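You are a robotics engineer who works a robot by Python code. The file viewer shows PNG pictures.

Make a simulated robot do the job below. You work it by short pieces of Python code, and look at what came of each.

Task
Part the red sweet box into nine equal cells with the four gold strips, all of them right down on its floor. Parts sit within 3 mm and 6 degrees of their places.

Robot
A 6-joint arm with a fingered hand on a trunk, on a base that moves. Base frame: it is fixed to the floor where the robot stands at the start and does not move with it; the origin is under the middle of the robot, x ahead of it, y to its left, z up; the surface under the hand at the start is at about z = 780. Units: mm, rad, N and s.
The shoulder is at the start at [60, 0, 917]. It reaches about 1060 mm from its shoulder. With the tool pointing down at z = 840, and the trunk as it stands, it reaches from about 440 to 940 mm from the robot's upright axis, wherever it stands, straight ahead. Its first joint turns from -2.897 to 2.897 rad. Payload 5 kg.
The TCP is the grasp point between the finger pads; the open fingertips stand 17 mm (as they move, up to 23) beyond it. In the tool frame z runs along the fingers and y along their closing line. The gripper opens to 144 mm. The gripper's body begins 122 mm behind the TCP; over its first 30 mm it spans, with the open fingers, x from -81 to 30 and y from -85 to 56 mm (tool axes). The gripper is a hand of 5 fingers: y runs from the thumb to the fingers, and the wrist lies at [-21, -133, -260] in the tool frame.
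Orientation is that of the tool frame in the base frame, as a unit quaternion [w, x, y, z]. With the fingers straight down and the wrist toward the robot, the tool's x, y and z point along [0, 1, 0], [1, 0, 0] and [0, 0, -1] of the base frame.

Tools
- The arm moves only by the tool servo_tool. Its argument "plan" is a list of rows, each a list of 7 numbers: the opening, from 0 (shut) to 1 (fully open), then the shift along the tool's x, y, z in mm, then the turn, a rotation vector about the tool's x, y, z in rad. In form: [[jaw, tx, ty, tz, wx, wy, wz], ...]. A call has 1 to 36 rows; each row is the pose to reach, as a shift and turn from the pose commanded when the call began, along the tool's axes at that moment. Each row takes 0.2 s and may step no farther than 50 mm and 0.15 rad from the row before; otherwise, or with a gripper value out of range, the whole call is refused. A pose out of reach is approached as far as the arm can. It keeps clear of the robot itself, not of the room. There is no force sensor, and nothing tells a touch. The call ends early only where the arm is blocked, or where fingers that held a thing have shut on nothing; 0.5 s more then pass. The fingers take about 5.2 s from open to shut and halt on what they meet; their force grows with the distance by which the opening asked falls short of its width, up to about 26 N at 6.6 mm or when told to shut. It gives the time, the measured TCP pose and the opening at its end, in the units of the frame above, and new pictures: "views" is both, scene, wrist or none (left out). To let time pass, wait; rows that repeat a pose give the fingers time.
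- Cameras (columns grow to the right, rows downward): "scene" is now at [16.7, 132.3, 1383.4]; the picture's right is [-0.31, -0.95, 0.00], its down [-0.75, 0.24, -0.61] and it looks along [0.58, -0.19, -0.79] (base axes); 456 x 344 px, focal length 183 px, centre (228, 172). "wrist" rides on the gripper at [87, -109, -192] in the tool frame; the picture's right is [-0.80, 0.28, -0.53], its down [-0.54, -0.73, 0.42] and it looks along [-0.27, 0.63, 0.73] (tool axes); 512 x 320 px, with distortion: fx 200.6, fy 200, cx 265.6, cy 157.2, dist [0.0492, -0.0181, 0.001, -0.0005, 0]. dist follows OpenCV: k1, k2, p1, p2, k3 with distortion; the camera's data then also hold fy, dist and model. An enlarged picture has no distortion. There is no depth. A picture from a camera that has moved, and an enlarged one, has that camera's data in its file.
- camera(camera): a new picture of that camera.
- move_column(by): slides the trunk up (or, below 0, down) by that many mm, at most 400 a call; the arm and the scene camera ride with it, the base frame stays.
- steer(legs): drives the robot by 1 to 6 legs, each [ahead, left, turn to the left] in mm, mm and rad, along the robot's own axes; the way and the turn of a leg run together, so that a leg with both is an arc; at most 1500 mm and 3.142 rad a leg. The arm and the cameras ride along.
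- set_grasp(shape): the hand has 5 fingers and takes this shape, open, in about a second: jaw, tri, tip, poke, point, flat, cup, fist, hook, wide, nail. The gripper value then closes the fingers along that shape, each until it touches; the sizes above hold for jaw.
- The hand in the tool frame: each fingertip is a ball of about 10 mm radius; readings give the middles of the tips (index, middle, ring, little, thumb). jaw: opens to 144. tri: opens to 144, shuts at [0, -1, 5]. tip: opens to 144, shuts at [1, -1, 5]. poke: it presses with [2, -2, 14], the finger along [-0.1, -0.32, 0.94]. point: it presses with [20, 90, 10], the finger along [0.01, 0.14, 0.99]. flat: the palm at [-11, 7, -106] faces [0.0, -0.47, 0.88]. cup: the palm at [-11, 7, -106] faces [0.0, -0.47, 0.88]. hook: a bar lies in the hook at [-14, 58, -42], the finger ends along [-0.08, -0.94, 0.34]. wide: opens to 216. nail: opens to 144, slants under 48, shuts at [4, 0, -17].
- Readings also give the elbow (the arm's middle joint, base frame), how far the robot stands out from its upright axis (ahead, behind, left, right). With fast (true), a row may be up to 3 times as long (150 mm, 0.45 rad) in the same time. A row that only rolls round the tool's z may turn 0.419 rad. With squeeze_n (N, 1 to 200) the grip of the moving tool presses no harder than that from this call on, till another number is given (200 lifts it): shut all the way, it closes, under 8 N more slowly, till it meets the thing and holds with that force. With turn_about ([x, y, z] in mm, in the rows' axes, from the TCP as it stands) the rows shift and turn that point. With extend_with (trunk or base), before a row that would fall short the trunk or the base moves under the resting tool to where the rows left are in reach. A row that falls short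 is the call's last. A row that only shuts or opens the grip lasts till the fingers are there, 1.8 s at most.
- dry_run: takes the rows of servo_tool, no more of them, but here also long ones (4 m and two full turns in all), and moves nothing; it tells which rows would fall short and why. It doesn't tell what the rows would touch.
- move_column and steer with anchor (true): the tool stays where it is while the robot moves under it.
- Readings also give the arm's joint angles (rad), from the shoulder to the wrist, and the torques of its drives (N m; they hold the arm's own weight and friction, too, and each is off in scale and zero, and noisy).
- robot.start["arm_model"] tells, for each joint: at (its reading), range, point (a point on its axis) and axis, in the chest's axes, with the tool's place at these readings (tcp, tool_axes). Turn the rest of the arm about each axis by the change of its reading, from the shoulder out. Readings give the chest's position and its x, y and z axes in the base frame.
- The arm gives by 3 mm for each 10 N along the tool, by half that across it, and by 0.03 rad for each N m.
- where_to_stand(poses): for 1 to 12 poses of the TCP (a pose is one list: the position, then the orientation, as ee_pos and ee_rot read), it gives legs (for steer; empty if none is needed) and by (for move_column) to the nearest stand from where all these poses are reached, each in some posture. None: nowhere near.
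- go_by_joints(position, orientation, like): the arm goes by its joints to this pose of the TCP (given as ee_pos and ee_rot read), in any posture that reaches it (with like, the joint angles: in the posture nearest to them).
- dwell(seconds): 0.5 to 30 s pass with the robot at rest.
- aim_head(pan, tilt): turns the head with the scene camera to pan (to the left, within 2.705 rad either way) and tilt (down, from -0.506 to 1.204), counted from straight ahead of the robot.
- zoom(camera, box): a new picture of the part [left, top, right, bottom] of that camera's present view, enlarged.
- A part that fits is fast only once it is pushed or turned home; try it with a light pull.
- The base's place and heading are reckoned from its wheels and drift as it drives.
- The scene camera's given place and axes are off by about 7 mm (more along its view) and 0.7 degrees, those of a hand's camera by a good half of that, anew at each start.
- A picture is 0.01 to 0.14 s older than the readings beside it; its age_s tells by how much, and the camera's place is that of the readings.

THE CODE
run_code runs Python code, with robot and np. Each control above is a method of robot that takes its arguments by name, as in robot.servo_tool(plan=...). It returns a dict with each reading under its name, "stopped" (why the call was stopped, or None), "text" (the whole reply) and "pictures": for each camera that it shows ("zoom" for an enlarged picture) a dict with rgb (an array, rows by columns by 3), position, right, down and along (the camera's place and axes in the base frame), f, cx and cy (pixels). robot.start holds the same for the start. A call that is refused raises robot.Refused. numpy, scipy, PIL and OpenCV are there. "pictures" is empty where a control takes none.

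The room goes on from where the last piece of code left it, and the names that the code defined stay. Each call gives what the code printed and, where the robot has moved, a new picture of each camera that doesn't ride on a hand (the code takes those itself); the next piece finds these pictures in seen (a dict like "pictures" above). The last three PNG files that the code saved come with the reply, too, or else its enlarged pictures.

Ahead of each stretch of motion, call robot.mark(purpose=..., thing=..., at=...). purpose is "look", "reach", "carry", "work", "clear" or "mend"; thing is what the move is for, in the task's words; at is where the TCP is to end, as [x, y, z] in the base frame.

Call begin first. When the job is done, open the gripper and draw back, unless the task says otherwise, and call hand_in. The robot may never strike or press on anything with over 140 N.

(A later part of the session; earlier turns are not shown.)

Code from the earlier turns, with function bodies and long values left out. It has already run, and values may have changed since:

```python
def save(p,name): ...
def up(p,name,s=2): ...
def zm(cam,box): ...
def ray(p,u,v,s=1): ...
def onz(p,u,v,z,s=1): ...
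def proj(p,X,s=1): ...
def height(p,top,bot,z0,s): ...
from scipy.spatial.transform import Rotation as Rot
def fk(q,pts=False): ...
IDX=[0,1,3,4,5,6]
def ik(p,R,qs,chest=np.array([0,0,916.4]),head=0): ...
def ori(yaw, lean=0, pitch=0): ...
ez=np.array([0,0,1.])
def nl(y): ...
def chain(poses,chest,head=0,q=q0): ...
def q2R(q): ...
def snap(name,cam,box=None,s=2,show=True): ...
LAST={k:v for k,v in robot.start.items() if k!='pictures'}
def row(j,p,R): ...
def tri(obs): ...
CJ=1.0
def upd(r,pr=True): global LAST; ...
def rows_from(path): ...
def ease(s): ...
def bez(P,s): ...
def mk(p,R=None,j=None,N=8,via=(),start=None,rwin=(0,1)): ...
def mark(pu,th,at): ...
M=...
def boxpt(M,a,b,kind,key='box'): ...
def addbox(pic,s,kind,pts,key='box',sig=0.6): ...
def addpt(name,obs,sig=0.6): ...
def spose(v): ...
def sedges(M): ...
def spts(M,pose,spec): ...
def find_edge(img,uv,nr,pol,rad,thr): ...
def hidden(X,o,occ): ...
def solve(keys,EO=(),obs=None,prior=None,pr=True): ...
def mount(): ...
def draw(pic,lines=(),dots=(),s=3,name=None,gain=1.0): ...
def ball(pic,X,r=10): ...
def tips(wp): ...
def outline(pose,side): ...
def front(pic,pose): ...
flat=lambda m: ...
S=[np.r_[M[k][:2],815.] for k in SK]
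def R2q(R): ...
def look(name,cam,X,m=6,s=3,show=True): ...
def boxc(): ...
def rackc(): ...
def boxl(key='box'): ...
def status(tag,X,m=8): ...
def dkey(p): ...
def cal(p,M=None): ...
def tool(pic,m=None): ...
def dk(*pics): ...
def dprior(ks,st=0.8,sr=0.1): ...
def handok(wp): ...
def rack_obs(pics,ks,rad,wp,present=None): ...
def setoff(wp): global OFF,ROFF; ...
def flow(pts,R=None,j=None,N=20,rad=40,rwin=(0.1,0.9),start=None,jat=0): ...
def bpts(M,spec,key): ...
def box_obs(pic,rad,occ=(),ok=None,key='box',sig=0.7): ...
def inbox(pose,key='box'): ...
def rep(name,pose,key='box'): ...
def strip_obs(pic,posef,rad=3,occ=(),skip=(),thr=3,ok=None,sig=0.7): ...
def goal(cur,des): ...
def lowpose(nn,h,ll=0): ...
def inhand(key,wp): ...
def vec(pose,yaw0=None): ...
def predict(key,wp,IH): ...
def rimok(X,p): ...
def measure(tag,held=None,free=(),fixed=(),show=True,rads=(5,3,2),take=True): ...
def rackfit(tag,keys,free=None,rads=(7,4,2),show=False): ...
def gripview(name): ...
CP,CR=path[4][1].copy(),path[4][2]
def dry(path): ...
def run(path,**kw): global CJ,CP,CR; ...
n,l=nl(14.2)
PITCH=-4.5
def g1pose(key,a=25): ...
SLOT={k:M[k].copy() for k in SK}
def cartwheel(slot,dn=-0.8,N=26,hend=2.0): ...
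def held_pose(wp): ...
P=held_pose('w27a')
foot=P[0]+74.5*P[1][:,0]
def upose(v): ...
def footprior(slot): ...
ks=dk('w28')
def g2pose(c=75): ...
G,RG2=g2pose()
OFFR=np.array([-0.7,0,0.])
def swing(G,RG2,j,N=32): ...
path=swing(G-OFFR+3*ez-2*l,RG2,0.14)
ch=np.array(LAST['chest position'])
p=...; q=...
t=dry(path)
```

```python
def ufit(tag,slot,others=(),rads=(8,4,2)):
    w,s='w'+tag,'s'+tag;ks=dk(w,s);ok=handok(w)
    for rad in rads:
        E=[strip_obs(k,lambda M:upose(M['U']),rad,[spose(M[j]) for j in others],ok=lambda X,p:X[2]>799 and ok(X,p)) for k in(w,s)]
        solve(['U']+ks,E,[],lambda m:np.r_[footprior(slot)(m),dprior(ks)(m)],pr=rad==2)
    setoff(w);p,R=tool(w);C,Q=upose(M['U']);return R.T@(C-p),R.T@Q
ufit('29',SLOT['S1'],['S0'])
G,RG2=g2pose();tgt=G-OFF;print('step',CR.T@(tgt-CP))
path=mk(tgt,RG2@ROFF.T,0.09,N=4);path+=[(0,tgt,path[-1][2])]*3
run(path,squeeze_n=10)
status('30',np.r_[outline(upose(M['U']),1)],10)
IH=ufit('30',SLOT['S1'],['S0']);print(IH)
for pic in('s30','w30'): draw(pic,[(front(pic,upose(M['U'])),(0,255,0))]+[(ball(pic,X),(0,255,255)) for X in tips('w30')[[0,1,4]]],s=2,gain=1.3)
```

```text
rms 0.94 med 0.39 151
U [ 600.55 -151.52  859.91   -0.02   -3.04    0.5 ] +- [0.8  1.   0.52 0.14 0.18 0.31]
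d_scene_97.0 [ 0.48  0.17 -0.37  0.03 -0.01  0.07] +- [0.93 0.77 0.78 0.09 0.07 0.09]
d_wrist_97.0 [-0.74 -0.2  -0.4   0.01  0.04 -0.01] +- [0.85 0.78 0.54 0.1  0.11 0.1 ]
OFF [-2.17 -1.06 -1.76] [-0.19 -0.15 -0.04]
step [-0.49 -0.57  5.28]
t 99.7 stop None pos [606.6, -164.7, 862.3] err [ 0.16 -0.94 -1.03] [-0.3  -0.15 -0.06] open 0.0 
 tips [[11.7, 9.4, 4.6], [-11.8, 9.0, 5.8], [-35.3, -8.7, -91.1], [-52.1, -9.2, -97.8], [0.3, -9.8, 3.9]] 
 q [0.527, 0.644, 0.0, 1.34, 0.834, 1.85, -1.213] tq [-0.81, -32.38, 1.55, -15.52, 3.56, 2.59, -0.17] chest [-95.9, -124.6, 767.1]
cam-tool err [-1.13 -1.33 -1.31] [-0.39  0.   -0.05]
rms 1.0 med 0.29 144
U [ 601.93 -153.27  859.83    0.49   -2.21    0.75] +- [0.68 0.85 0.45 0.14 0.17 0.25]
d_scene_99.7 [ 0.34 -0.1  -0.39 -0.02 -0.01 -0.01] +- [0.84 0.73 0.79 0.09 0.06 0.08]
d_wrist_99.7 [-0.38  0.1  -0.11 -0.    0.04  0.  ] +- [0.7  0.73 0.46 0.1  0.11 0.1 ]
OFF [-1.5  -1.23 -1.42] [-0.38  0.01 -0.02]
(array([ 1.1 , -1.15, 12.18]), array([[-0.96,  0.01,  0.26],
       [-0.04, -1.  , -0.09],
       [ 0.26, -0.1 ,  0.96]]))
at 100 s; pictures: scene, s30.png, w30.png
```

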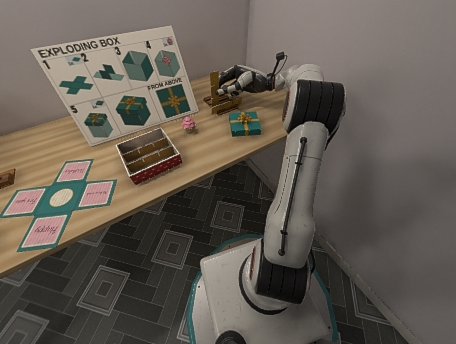

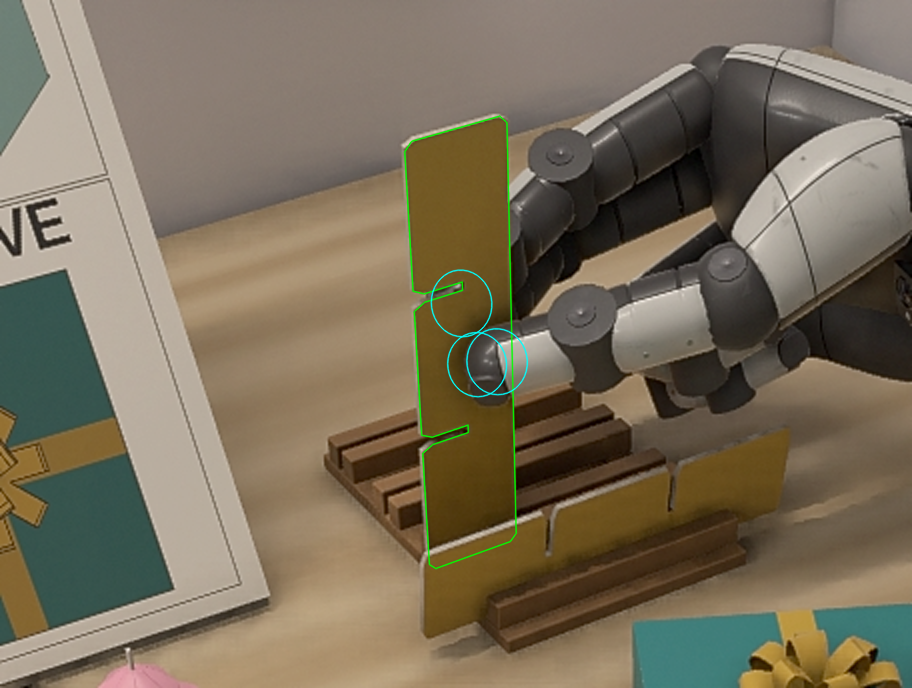

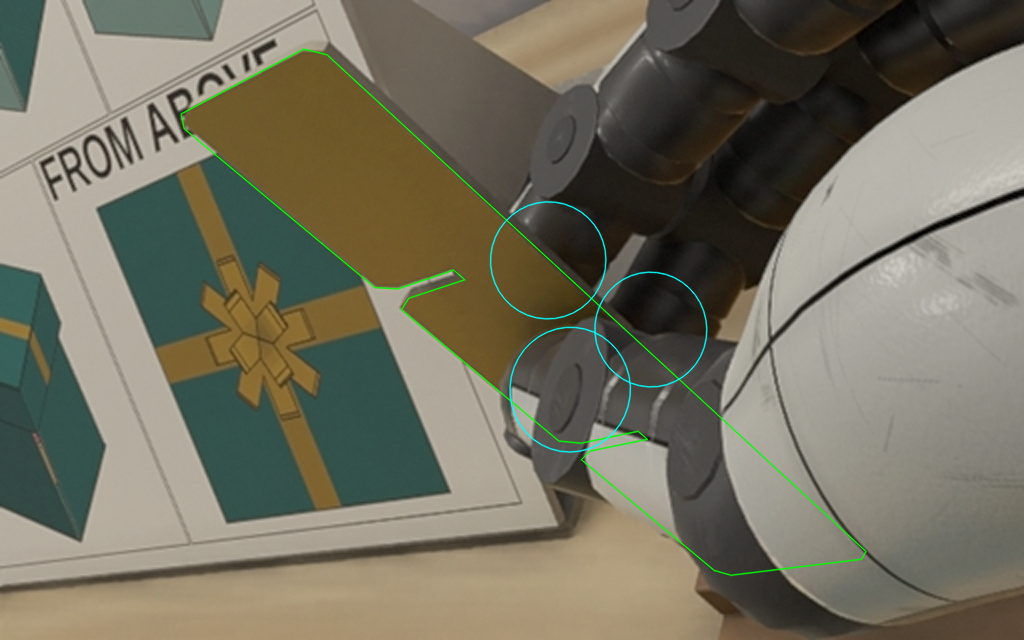

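```python
_spose=spose
def spose(v):
    if len(v)==7:   # upper strip (slots down): centre, yaw, tilt, roll, flag
        N,L=nl(v[3]);return v[:3],np.stack([N,-L,-ez],1)@Rot.from_euler('XY',[v[4],v[5]],degrees=True).as_matrix()
    return _spose(v)
_vec=vec
def vec(pose):
    c,Q=pose
    if Q[2,2]<0:
        e=Rot.from_matrix(np.diag([1,-1,-1.])@Q).as_euler('ZXY',degrees=True);return np.r_[c,-e[0],e[1],e[2],0]
    return _vec(pose)
v=np.array([1,2,3,17,2,-3,0.]);assert np.allclose(vec(spose(v)),v)
def uppose(ll,h,nn=0.8):
    N,L=nl(M['box'][3]);return spose(np.r_[M['box'][:3]+nn*N+ll*L+(h+18-M['bdim'][3])*ez,M['box'][3],0,0,0])
def toolfor(pose):
    R=pose[1]@IH[1].T;return pose[0]-R@IH[0],R
OFFB=np.array([-0.6,0,-2.2])
def carry_upper(ll):
    p,R=toolfor(uppose(ll,50));tgt=p-OFFB
    path=flow([CP+85*ez,tgt+62*ez,tgt],R,N=32,rad=[55,50],rwin=(0.17,0.88))
    q=np.array(LAST['joint angles']);ch=np.array(LAST['chest position'])
    for j,p,R in path[3::3]:
        q,e=ik(p,R,q,ch);W=fk(q,True)[2]+ch-S[0];O=outline((p+R@IH[0],R@IH[1]),1)
        print(q[IDX],round(e,1),'wrist l',(W[5]@l).round(),'strip min z',O[:,2].min().round(),'n max',((O-S[0])@n).max().round(),'l',((p-S[0])@l).round())
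    t=dry(path);print(t);assert t.startswith('every');return path
path=carry_upper(25)
```

```text
[ 0.52  0.63  1.31  0.83  1.86 -1.17] 0.0 wrist l -224.0 strip min z 805.0 n max 37.0 l 22.0
[ 0.51  0.6   1.26  0.81  1.88 -1.13] 0.0 wrist l -222.0 strip min z 842.0 n max 37.0 l 26.0
[ 0.47  0.53  1.28  0.76  1.94 -1.26] 0.0 wrist l -192.0 strip min z 867.0 n max 31.0 l 67.0
[ 0.39  0.45  1.34  0.67  2.   -1.54] 0.0 wrist l -139.0 strip min z 863.0 n max 25.0 l 128.0
[ 0.27  0.35  1.38  0.55  2.03 -1.85] 0.0 wrist l -66.0 strip min z 865.0 n max 20.0 l 195.0
[ 0.12  0.23  1.44  0.43  1.97 -2.09] 0.0 wrist l 27.0 strip min z 874.0 n max 12.0 l 263.0
[-0.05  0.1   1.5   0.34  1.85 -2.22] 0.0 wrist l 124.0 strip min z 884.0 n max -1.0 l 324.0
[-0.21  0.01  1.58  0.29  1.7  -2.27] 0.0 wrist l 201.0 strip min z 882.0 n max -17.0 l 372.0
[-0.27 -0.02  1.68  0.3   1.59 -2.31] 0.0 wrist l 226.0 strip min z 853.0 n max -22.0 l 386.0
[-0.27 -0.02  1.72  0.33  1.55 -2.32] 0.0 wrist l 226.0 strip min z 835.0 n max -22.0 l 386.0
every row is in reach
at 100 s; pictures: scene
```

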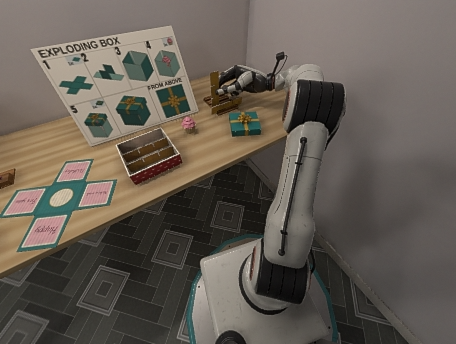

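```python
def follows(name):
    snap(name+'a','wrist',show=False);look(name,'wrist',outline(held_pose(name+'a'),1),8,show=False);P=held_pose(name)
    e=strip_obs(name,lambda M:P,5,ok=handok(name),skip=(0,1,2,3,4,5,6));print('cross edges found',len(e[2]));return len(e[2])>=8
def carry_upper(ll,name):
    p,R=toolfor(uppose(ll,50));tgt=p-OFFB
    run(mk(CP+16*ez,N=3))
    assert follows(name)
    path=flow([CP+72*ez,tgt+64*ez,tgt],R,N=30,rad=[55,50],rwin=(0.12,0.88))
    assert dry(path).startswith('every');run(path)
mark('carry','third gold strip',toolfor(uppose(25,0))[0])
carry_upper(25,'w31')
M['C']=vec(uppose(25,50))
for k in 'AB': M[k][4:]=0
measure('32','C',['A','B'])
```

```text
t 100.8 stop None pos [606.5, -164.2, 878.9] err [ 0.06 -0.44 -0.43] [-0.27 -0.16  0.04] open 0.0 
 tips [[11.7, 9.4, 4.6], [-11.8, 9.0, 5.8], [-35.7, -6.1, -93.2], [-51.9, -8.1, -100.2], [0.3, -9.8, 3.9]] 
 q [0.525, 0.632, 0.0, 1.318, 0.829, 1.857, -1.182] tq [-1.18, -31.44, 1.3, -15.19, 3.56, 2.57, -0.21] chest [-95.9, -124.6, 767.1]
cross edges found 15
t 107.7 stop None pos [386.9, 155.0, 861.2] err [-0.19 -0.59 -2.64] [0.04 0.   0.09] open 0.0 
 tips [[11.7, 9.4, 4.6], [-11.8, 9.0, 5.8], [-35.7, -6.1, -93.2], [-51.9, -8.1, -100.2], [0.3, -9.8, 3.9]] 
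 q [-0.26, -0.03, 0.0, 1.735, 0.33, 1.546, -2.327] tq [-0.75, -19.32, 1.68, -16.34, 2.95, 0.84, 0.08] chest [-96.4, -122.3, 766.2]
box [395.18 131.21 823.9   16.26] moved [ 0.37 -0.8  -0.   -0.03] rms 0.72 [51, 50, 63, 63, 4, 97, 61, 17, 95]
C bottom mid (n,l,h) [ 0.3  26.1  48.55] top mid [ 0.57 25.86 84.65] dir deg [89.21 -0.66 -0.42] tilt deg [ 0.42 -0.37]
A bottom mid (n,l,h) [25.59 -0.55 -0.56] top mid [25.97 -0.34 35.55] dir deg [ 1.01 88.93 -0.33] tilt deg [0.61 0.32]
B bottom mid (n,l,h) [-23.83  -0.04  -0.42] top mid [-23.62   0.06  35.69] dir deg [ 1.02 88.97 -0.17] tilt deg [0.34 0.17]
OFF [-1.01 -0.13 -2.75] [ 0.06 -0.    0.25]
in hand [ 1.13 -1.11 13.06] change [0.02 0.04 0.89] [-0.24  0.34  0.56]
at 108 s; pictures: scene, s32.png, w32.png, w32z.png
```

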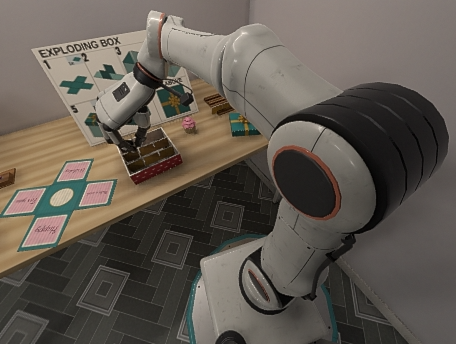

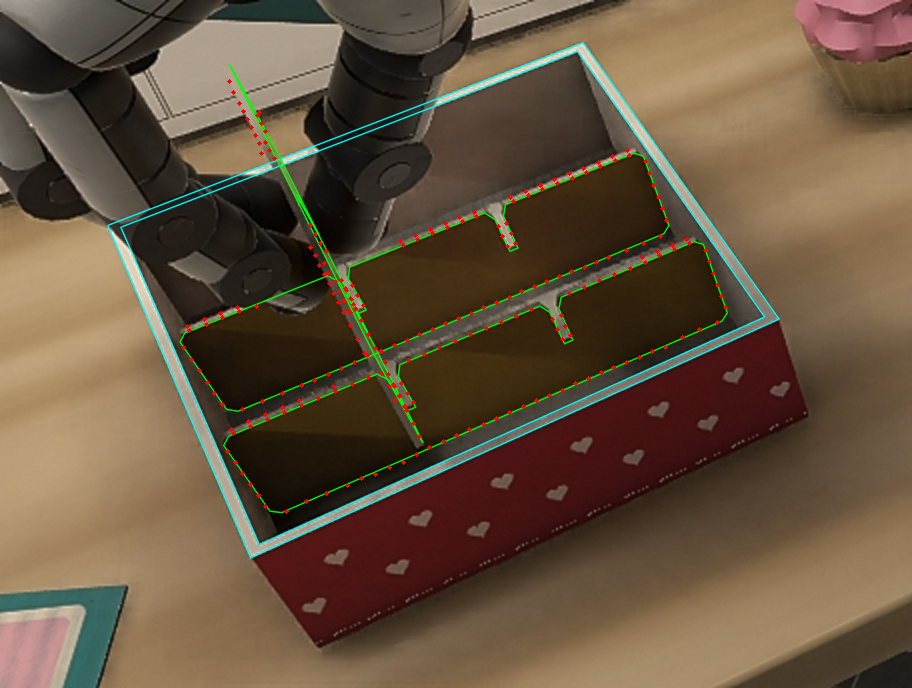

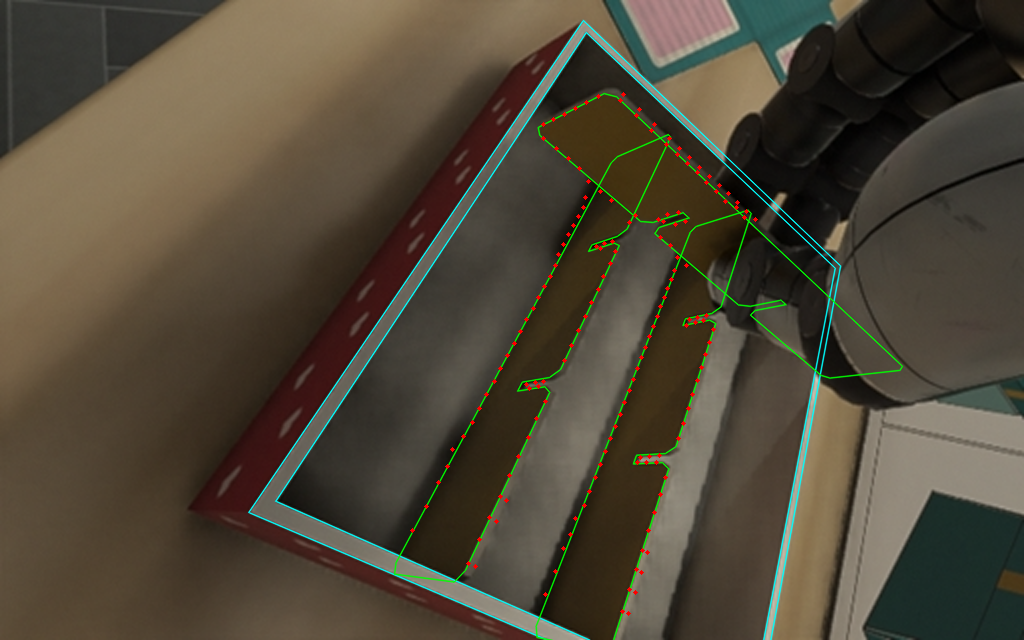

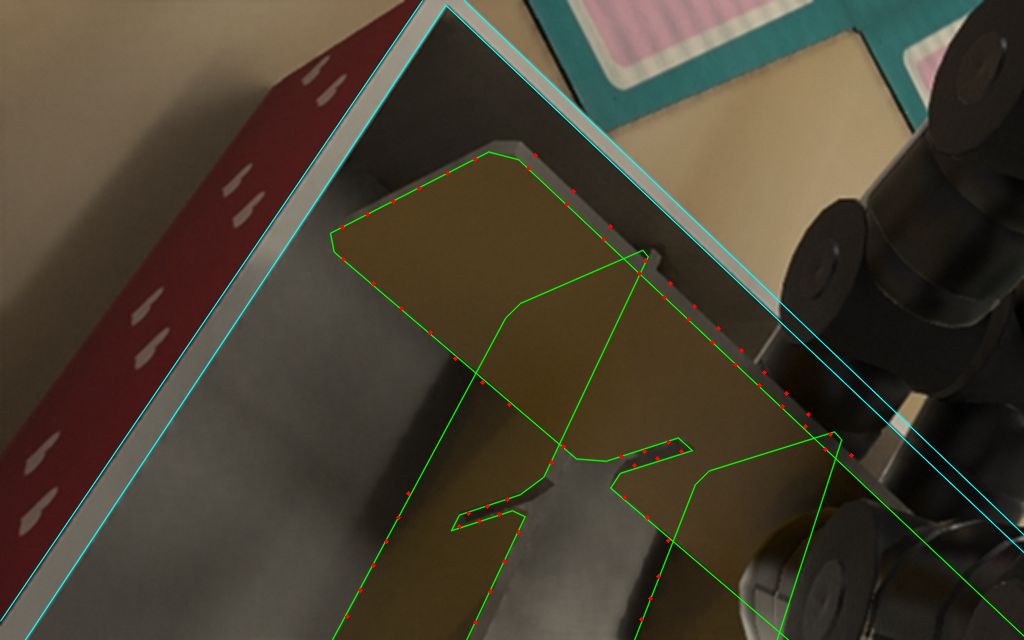

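```python
IH=inhand('C','w32')
cur=spose(M['C']+[0,0,0,0.25,0,0,0])
p1,R1=goal(cur,uppose(24.9,45.5,0.2));p2,R2=goal(cur,uppose(24.9,35,0.4))
path=mk(p1,R1,N=3);path+=mk(p2,R2,N=7,start=path[-1]);run(path)
measure('33','C',['A','B'])
```

```text
t 110.0 stop None pos [387.4, 154.0, 849.4] err [ 0.17 -0.59 -0.83] [0.08 0.23 0.01] open 0.0 
 tips [[11.7, 9.4, 4.6], [-11.8, 9.0, 5.8], [-35.7, -6.1, -93.2], [-51.9, -8.1, -100.2], [0.3, -9.8, 3.9]] 
 q [-0.26, -0.026, 0.0, 1.761, 0.34, 1.522, -2.347] tq [-1.07, -18.73, 1.12, -17.07, 2.96, 0.89, -0.02] chest [-96.4, -122.2, 766.2]
box [395.51 130.95 823.9   16.3 ] moved [ 0.32 -0.26 -0.    0.04] rms 0.69 [49, 51, 60, 55, 2, 84, 60, 20, 96]
C bottom mid (n,l,h) [ 0.35 24.64 36.42] top mid [ 0.48 24.5  72.53] dir deg [89.78 -0.05 -0.21] tilt deg [ 0.21 -0.23]
A bottom mid (n,l,h) [25.56 -0.48 -0.53] top mid [26.01 -0.24 35.57] dir deg [ 1.13 88.8  -0.4 ] tilt deg [0.72 0.38]
B bottom mid (n,l,h) [-23.91   0.04  -0.3 ] top mid [-23.66   0.22  35.81] dir deg [ 1.17 88.79 -0.3 ] tilt deg [0.4  0.29]
OFF [-0.36 -0.52 -1.58] [0.07 0.13 0.15]
in hand [ 1.27 -1.2  12.69] change [ 0.15 -0.09 -0.37] [-0.3   0.09 -0.05]
at 110 s; pictures: scene, s33.png, w33.png, w33z.png
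```

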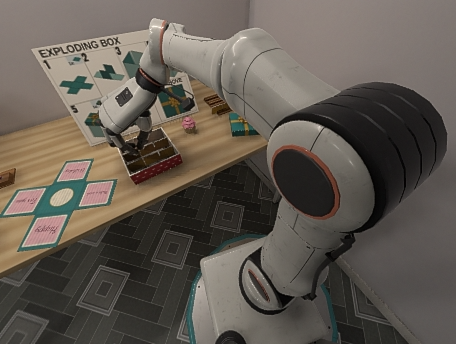

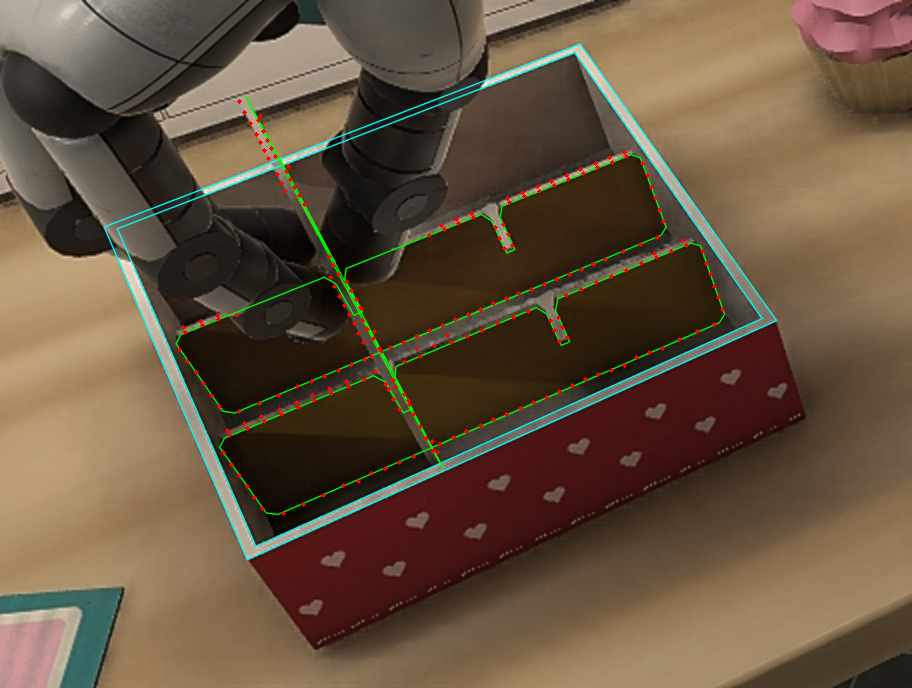

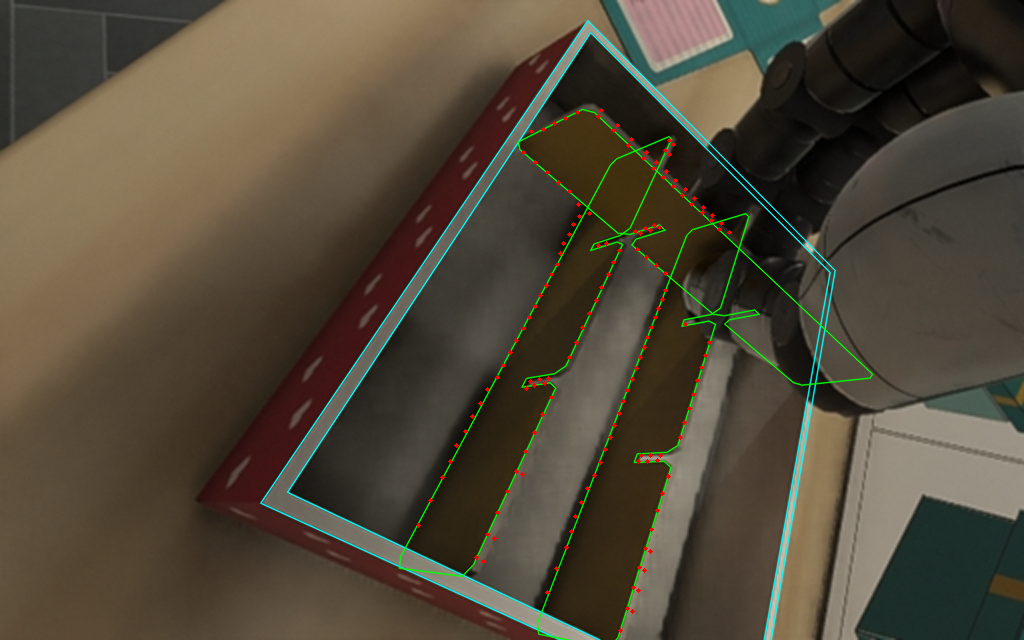

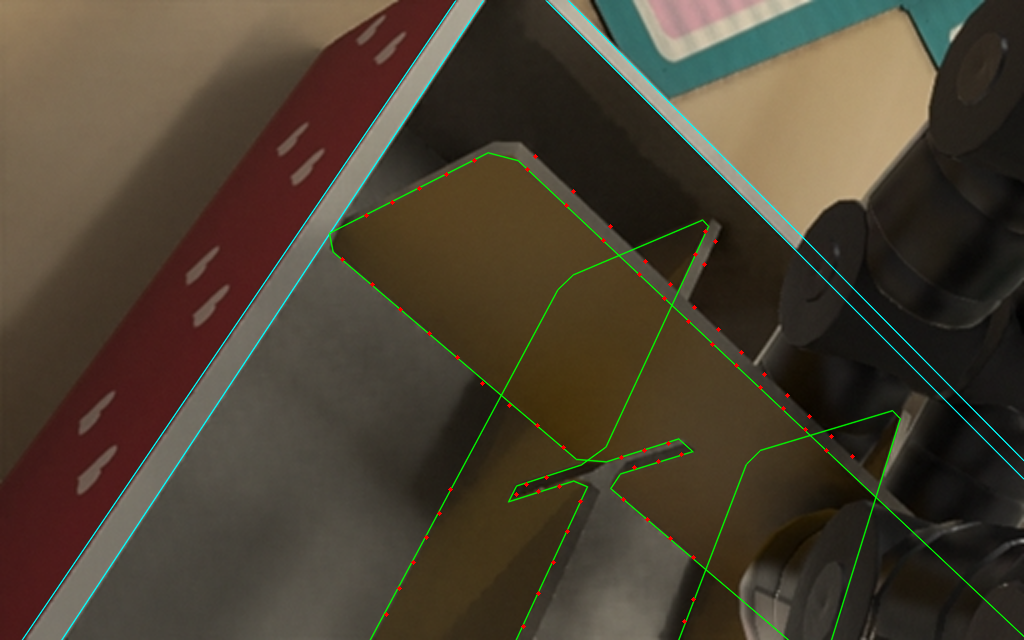

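```python
IH=inhand('C','w33');bn,bl=nl(M['box'][3])
tgt=CP-25.5*ez+0.15*bl+0.1*bn
mark('work','third gold strip',tgt)
run(mk(tgt,N=14))
measure('34','C',['A','B'])
```

```text
t 113.0 stop None pos [388.1, 154.0, 823.0] err [ 0.82 -0.77 -1.73] [0.08 0.23 0.01] open 0.0 
 tips [[11.7, 9.4, 4.6], [-11.8, 9.0, 5.8], [-35.7, -6.1, -93.2], [-51.9, -8.1, -100.2], [0.3, -9.8, 3.9]] 
 q [-0.258, -0.019, 0.0, 1.817, 0.377, 1.466, -2.375] tq [-0.83, -18.34, 1.28, -16.65, 2.79, 0.95, 0.01] chest [-96.4, -122.2, 766.2]
box [395.1  131.18 823.9   16.28] moved [-0.4   0.23  0.   -0.03] rms 0.65 [36, 35, 61, 41, 0, 58, 66, 23, 87]
C bottom mid (n,l,h) [ 0.39 23.7   9.99] top mid [ 0.47 23.96 46.09] dir deg [89.74 -0.23 -0.12] tilt deg [0.12 0.42]
A bottom mid (n,l,h) [25.79 -0.59 -0.66] top mid [26.11 -0.53 35.44] dir deg [ 0.53 89.46 -0.1 ] tilt deg [0.51 0.09]
B bottom mid (n,l,h) [-24.57  -0.09   0.34] top mid [-26.1   -0.74  36.41] dir deg [-0.11 88.97  1.03] tilt deg [-2.43 -1.03]
OFF [-0.72 -1.01 -2.52] [0.25 0.24 0.14]
in hand [ 1.16 -1.36 12.71] change [-0.12 -0.16  0.01] [ 0.51 -0.19  0.02]
at 113 s; pictures: scene, s34.png, w34.png, w34z.png
```

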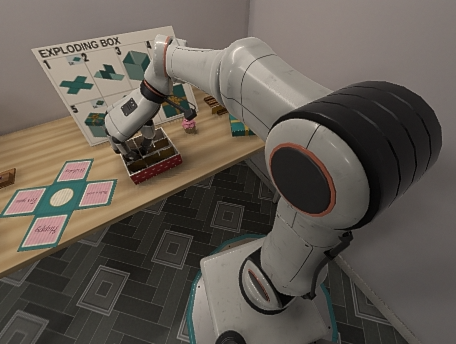

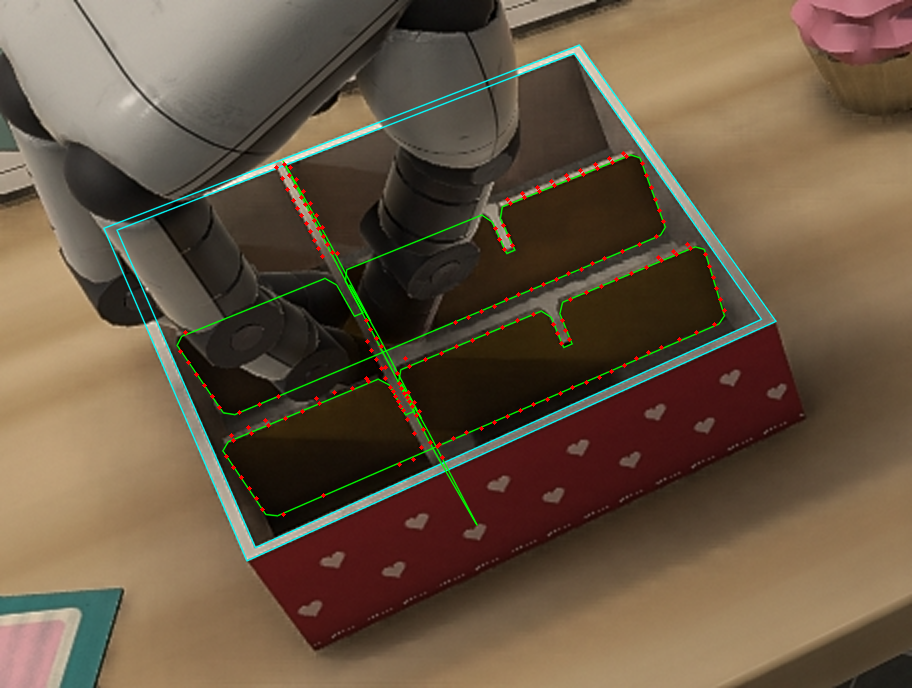

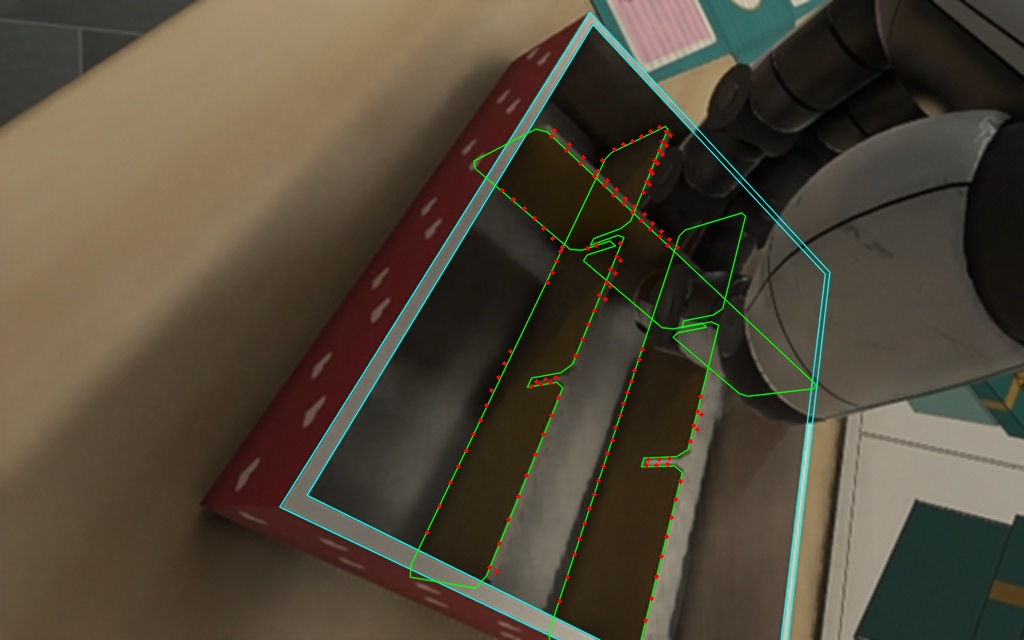

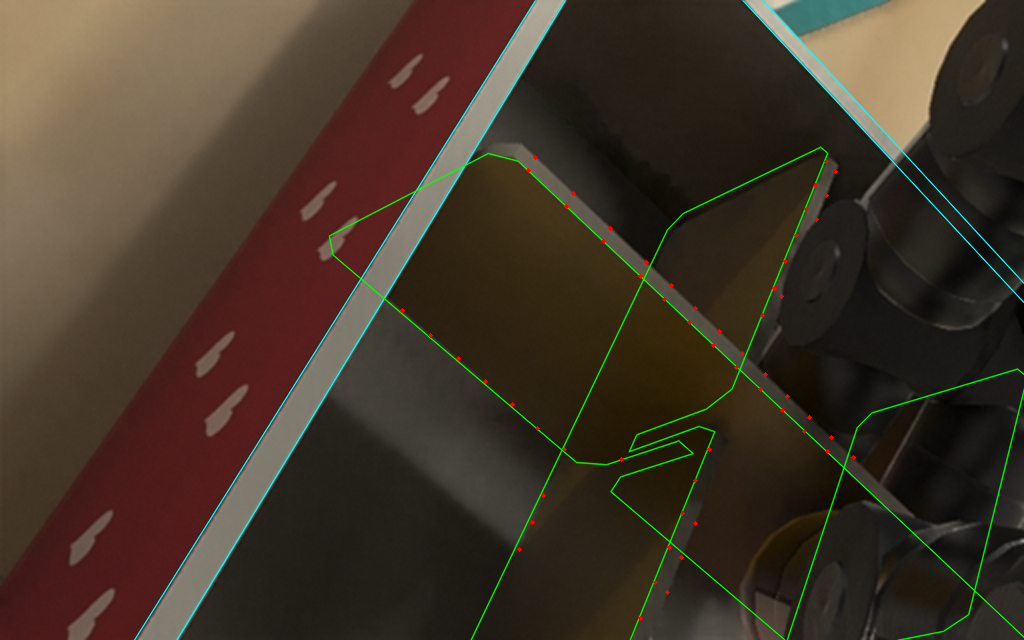

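```python
CP_C,CR_C=CP.copy(),CR.copy()
mark('clear','third gold strip',CP+28*ez)
path=[(0.085,CP,CR)];path+=mk(CP+28*ez,N=6,start=path[-1]);run(path)
look('s35p','scene',boxc(),4,show=False);look('w35p','wrist',boxc(),4,show=False)
for k in('s35p','w35p'): draw(k,s=3,gain=1.6)
```

```text
t 115.7 stop None pos [386.3, 154.0, 852.0] err [-0.98 -0.77 -0.73] [0.11 0.1  0.09] open 13.0 
 tips [[11.7, 15.8, 5.2], [-11.7, 15.8, 5.9], [-34.4, -10.4, -78.9], [-50.9, -11.9, -87.8], [0.4, -16.7, 4.1]] 
 q [-0.26, -0.03, 0.0, 1.759, 0.337, 1.525, -2.344] tq [-1.47, -19.43, 1.3, -16.67, 2.76, 1.0, 0.15] chest [-96.5, -122.2, 766.2]
at 116 s; pictures: scene, s35p.png, w35p.png
```

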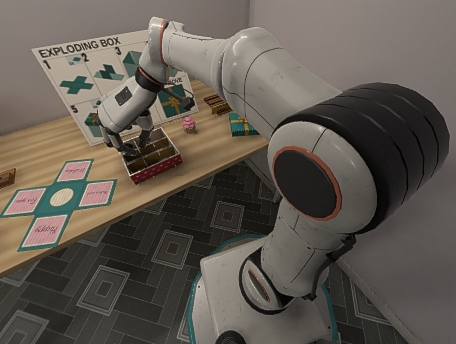

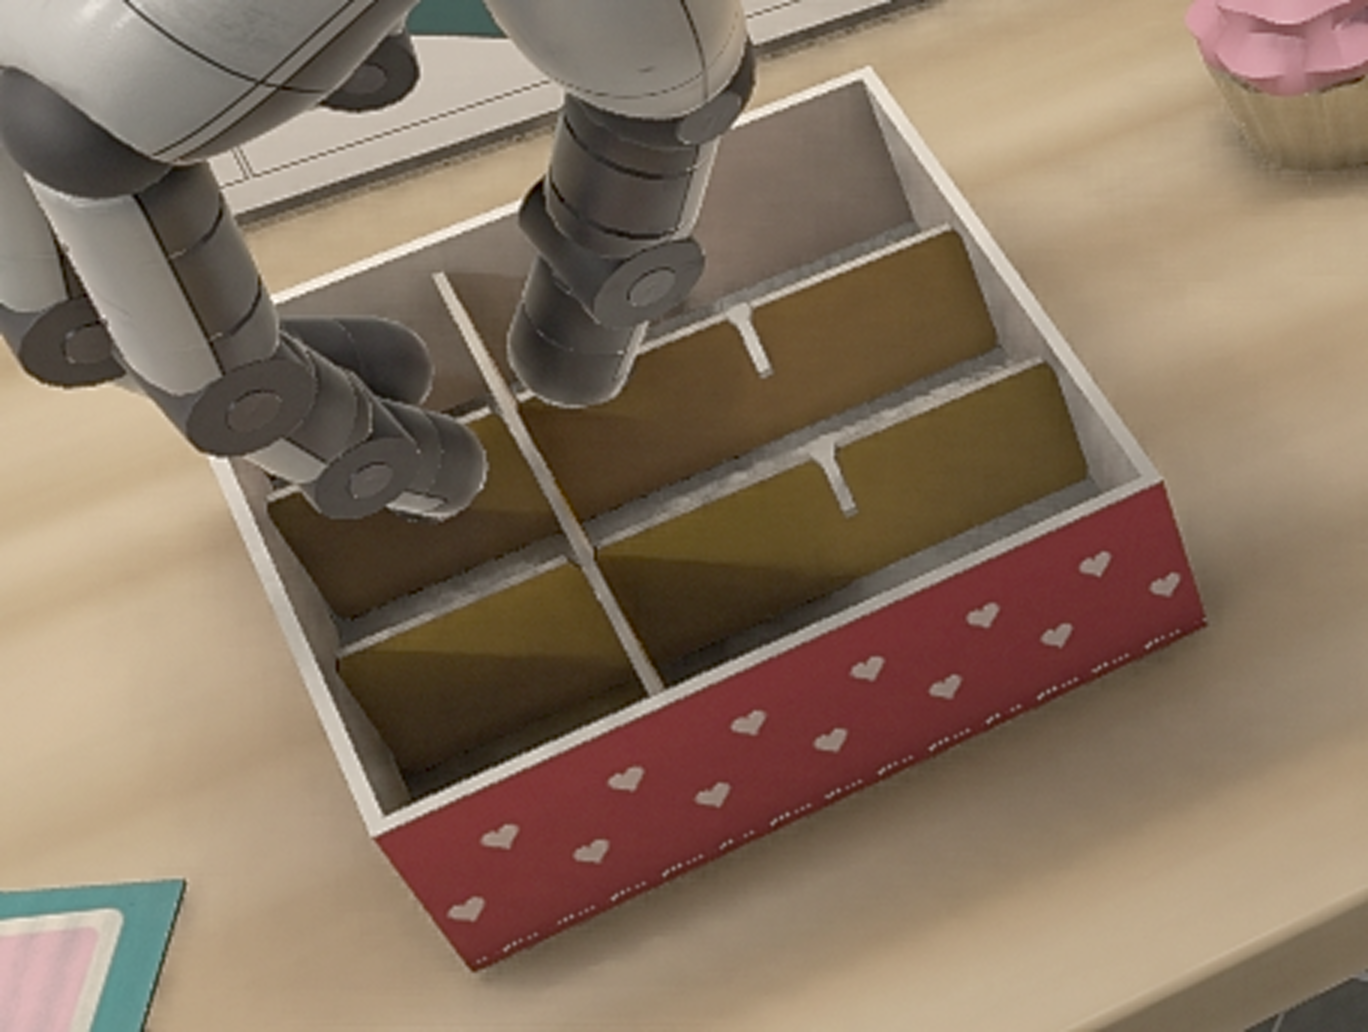

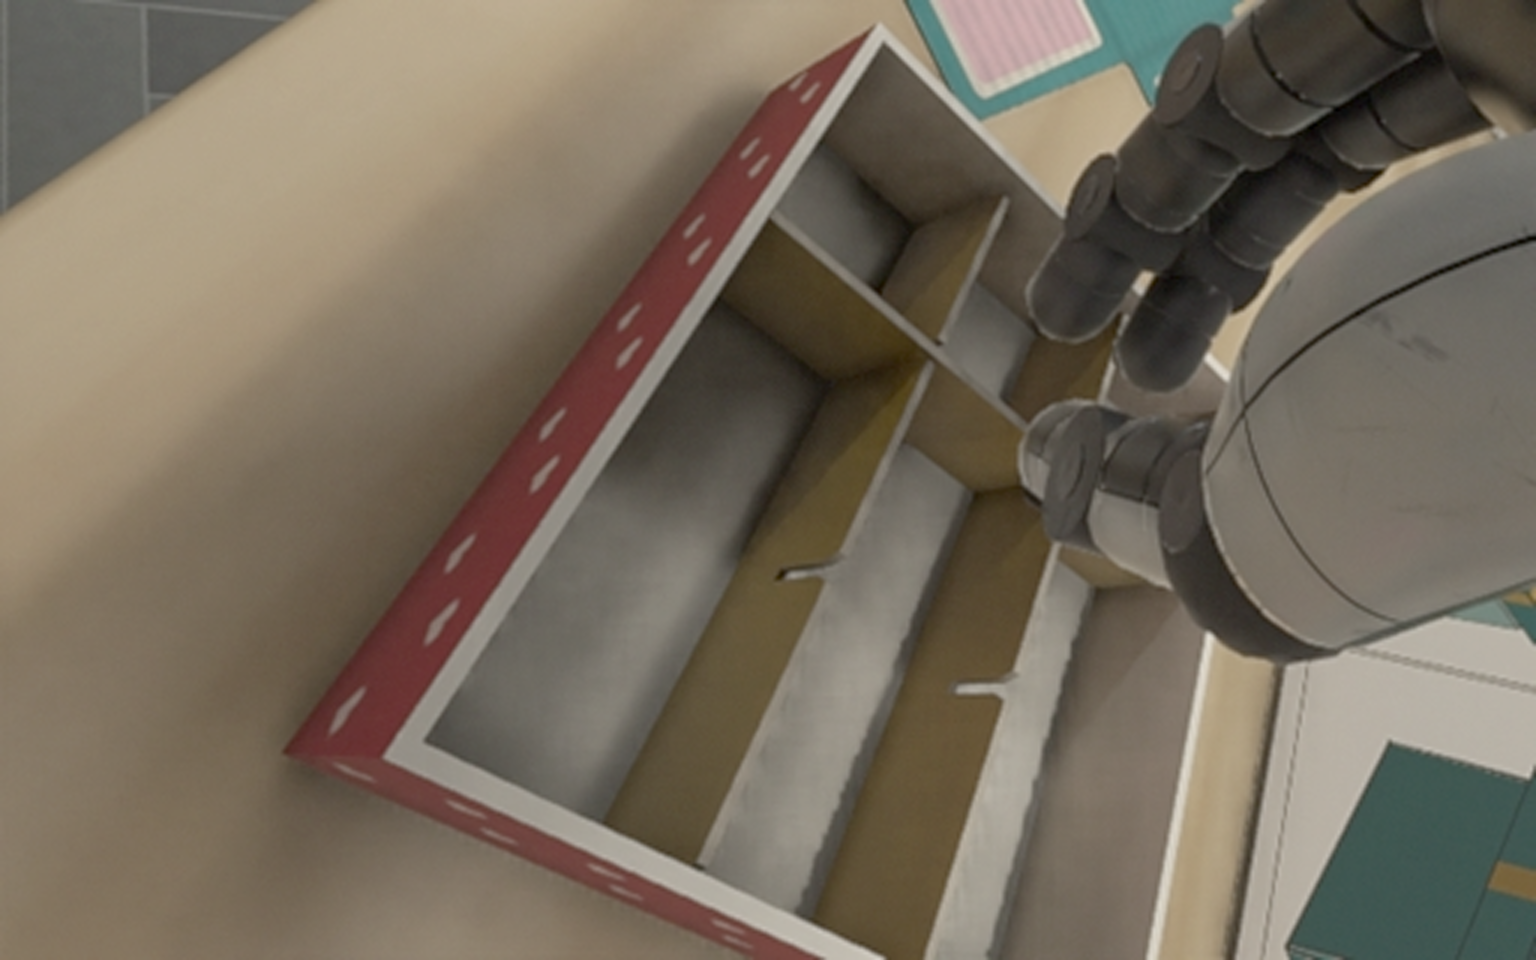

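```python
M['C']=vec(uppose(24.6,0,0.3));M['B']=vec(lowpose(-23.8,0));M['B'][3]+=1.5;M['A'][4:]=0
measure('35',None,['C','A','B'],rads=(6,4,2))
```

```text
box [394.86 131.02 823.9   16.32] moved [-0.24 -0.17  0.    0.04] rms 0.59 [47, 39, 64, 50, 2, 83, 77, 31, 92]
C bottom mid (n,l,h) [ 1.41 23.69  0.89] top mid [ 1.09 23.98 36.99] dir deg [89.4  -0.32  0.51] tilt deg [-0.51  0.47]
A bottom mid (n,l,h) [25.3  -0.69 -0.44] top mid [25.71 -0.76 35.67] dir deg [ 0.35 89.64  0.1 ] tilt deg [ 0.66 -0.1 ]
B bottom mid (n,l,h) [-24.88  -0.51  -0.12] top mid [-24.48  -0.65  35.99] dir deg [ 0.39 89.56  0.21] tilt deg [ 0.63 -0.21]
OFF [-2.23 -0.45 -1.44] [0.09 0.15 0.09]
at 116 s; pictures: s35.png, w35.png, w35z.png
```

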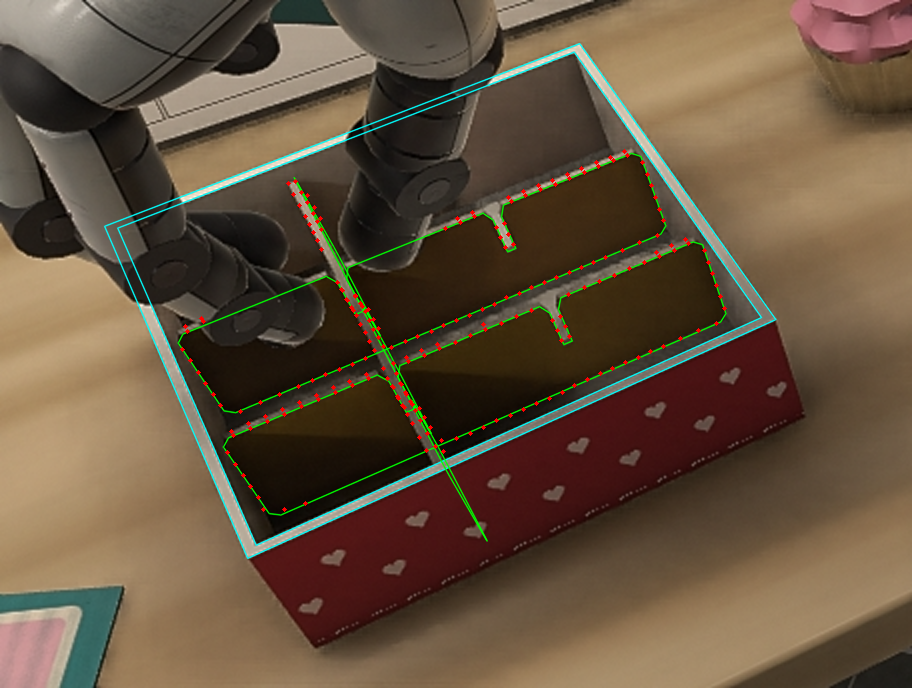

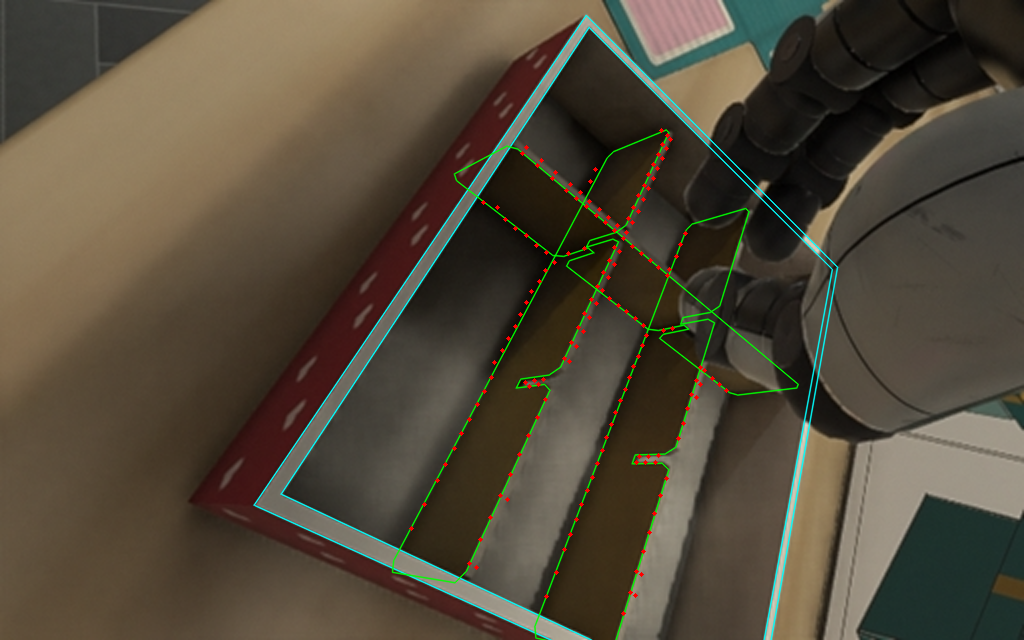

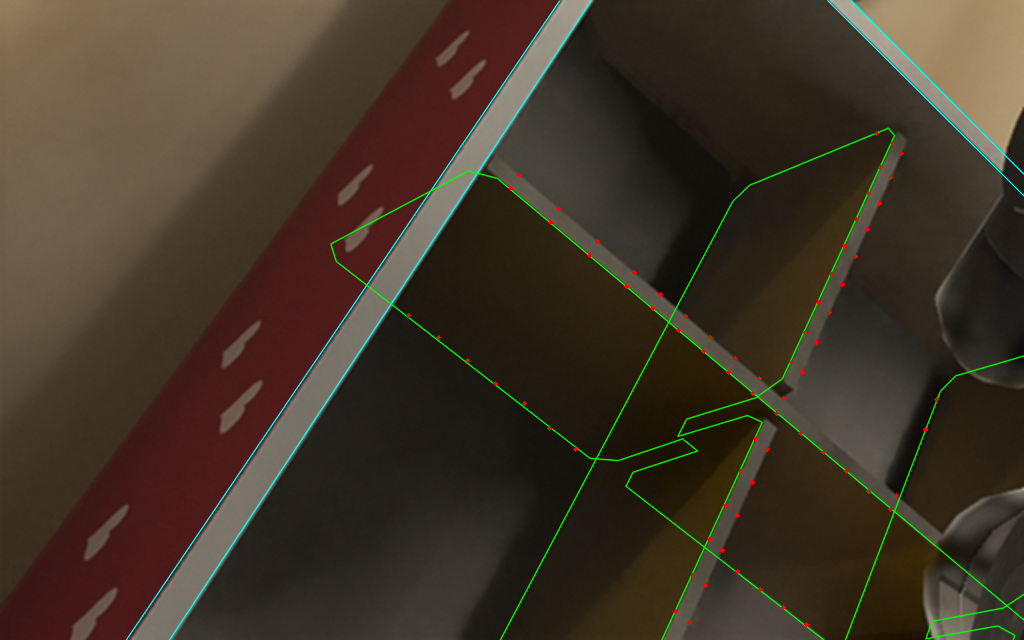

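```python
G,RG1=g1pose('S0');OFFR=np.array([-0.7,-0.2,-0.5])
tgt=G+30*ez-1.5*n-OFFR
mark('reach','fourth gold strip',G)
path=flow([CP+42*ez-15*l,np.r_[(G-45*n+110*l)[:2],892],np.r_[tgt[:2],882],tgt],RG1,0.085,N=26,rad=[35,90,30],rwin=(0.08,0.9))
print(dry(path));run(path)
status('36',np.r_[outline(spose(M['S0']),1),[CP+20*ez]],12)
rackfit('36',['S0'],show=True)
```

```text
every row is in reach
t 122.0 stop None pos [590.6, -245.8, 842.2] err [ 0.1   1.24 -2.84] [-0.06 -0.03  0.29] open 13.0 
 tips [[11.7, 15.8, 5.2], [-11.7, 15.8, 5.9], [-34.4, -10.4, -78.9], [-50.9, -11.9, -87.8], [0.4, -16.7, 4.1]] 
 q [0.51, 0.382, 0.0, 1.335, 0.419, 1.419, -1.215] tq [-0.61, -29.13, 2.03, -17.48, 2.8, 0.55, 0.02] chest [-96.5, -123.8, 767.2]
cam-tool err [-0.49 -0.33 -2.5 ] [-0.07  0.08  0.21]
S0 [ 577.15 -194.45  803.08   14.18   -8.99   -0.07] [-0.22 -0.13  0.01  0.02 -3.07 -0.02]
OFF [-0.36 -0.16 -2.58] [-0.07  0.07  0.22]
at 122 s; pictures: scene, s36.png, w36.png
```

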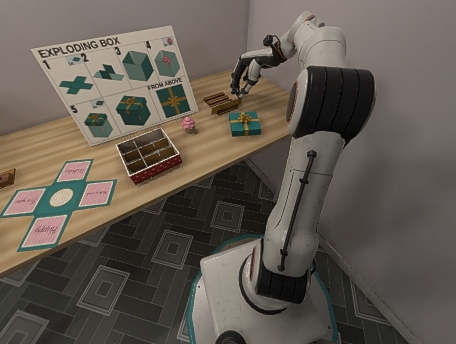

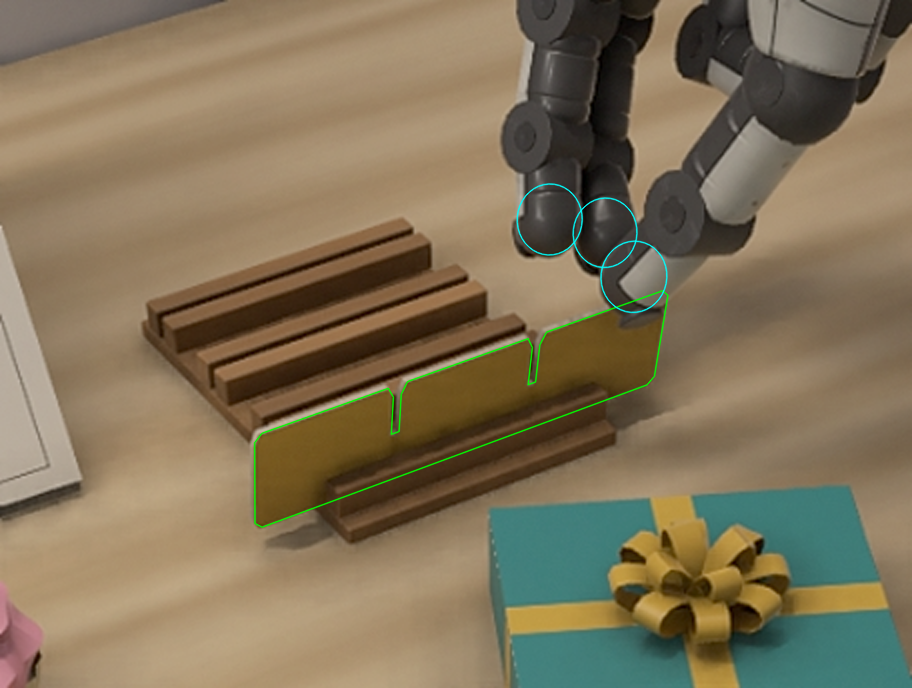

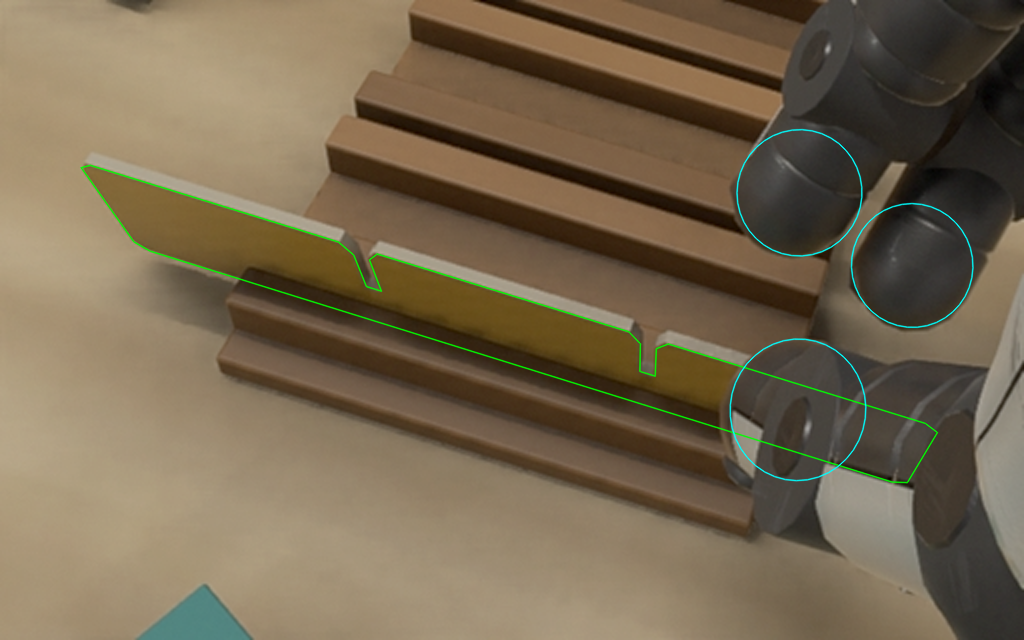

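```python
M['S0']=SLOT['S0'].copy();G,RG1=g1pose('S0')
tgt=G-OFF-0.8*n-0.6*ez;Rt=RG1@ROFF.T
path=mk(tgt,Rt,N=7,via=[tgt+14*ez-2.5*n]);path+=[(0,tgt,Rt)]*3
run(path,squeeze_n=10)
status('37',np.r_[outline(spose(M['S0']),1),[CP+20*ez]],12)
rackfit('37',['S0'],show=True)
IH=inhand('S0','w37');print(IH)
```

```text
t 125.4 stop None pos [590.8, -246.3, 814.6] err [-0.35  0.41 -1.92] [-0.19  0.11  0.33] open 1.1 
 tips [[12.7, 8.0, 5.0], [-11.7, 8.2, 5.8], [-34.5, -9.0, -89.7], [-51.9, -8.6, -97.2], [0.3, -10.5, 2.0]] 
 q [0.51, 0.391, 0.0, 1.391, 0.461, 1.363, -1.248] tq [-0.77, -29.85, 1.09, -16.49, 2.65, 0.73, 0.06] chest [-96.4, -123.8, 767.2]
cam-tool err [-1.16  0.78 -1.81] [-0.19  0.1   0.46]
S0 [ 577.41 -194.01  803.41   13.19   -3.47   -0.54] [-0.28  0.12  0.08 -0.97 -3.8  -0.45]
OFF [-0.64  0.41 -3.11] [-0.2   0.07  0.49]
(array([44.62, -2.65, 31.75]), array([[ 0.91, -0.01,  0.41],
       [-0.02, -1.  ,  0.01],
       [ 0.41, -0.02, -0.91]]))
at 125 s; pictures: scene, s37.png, w37.png
```

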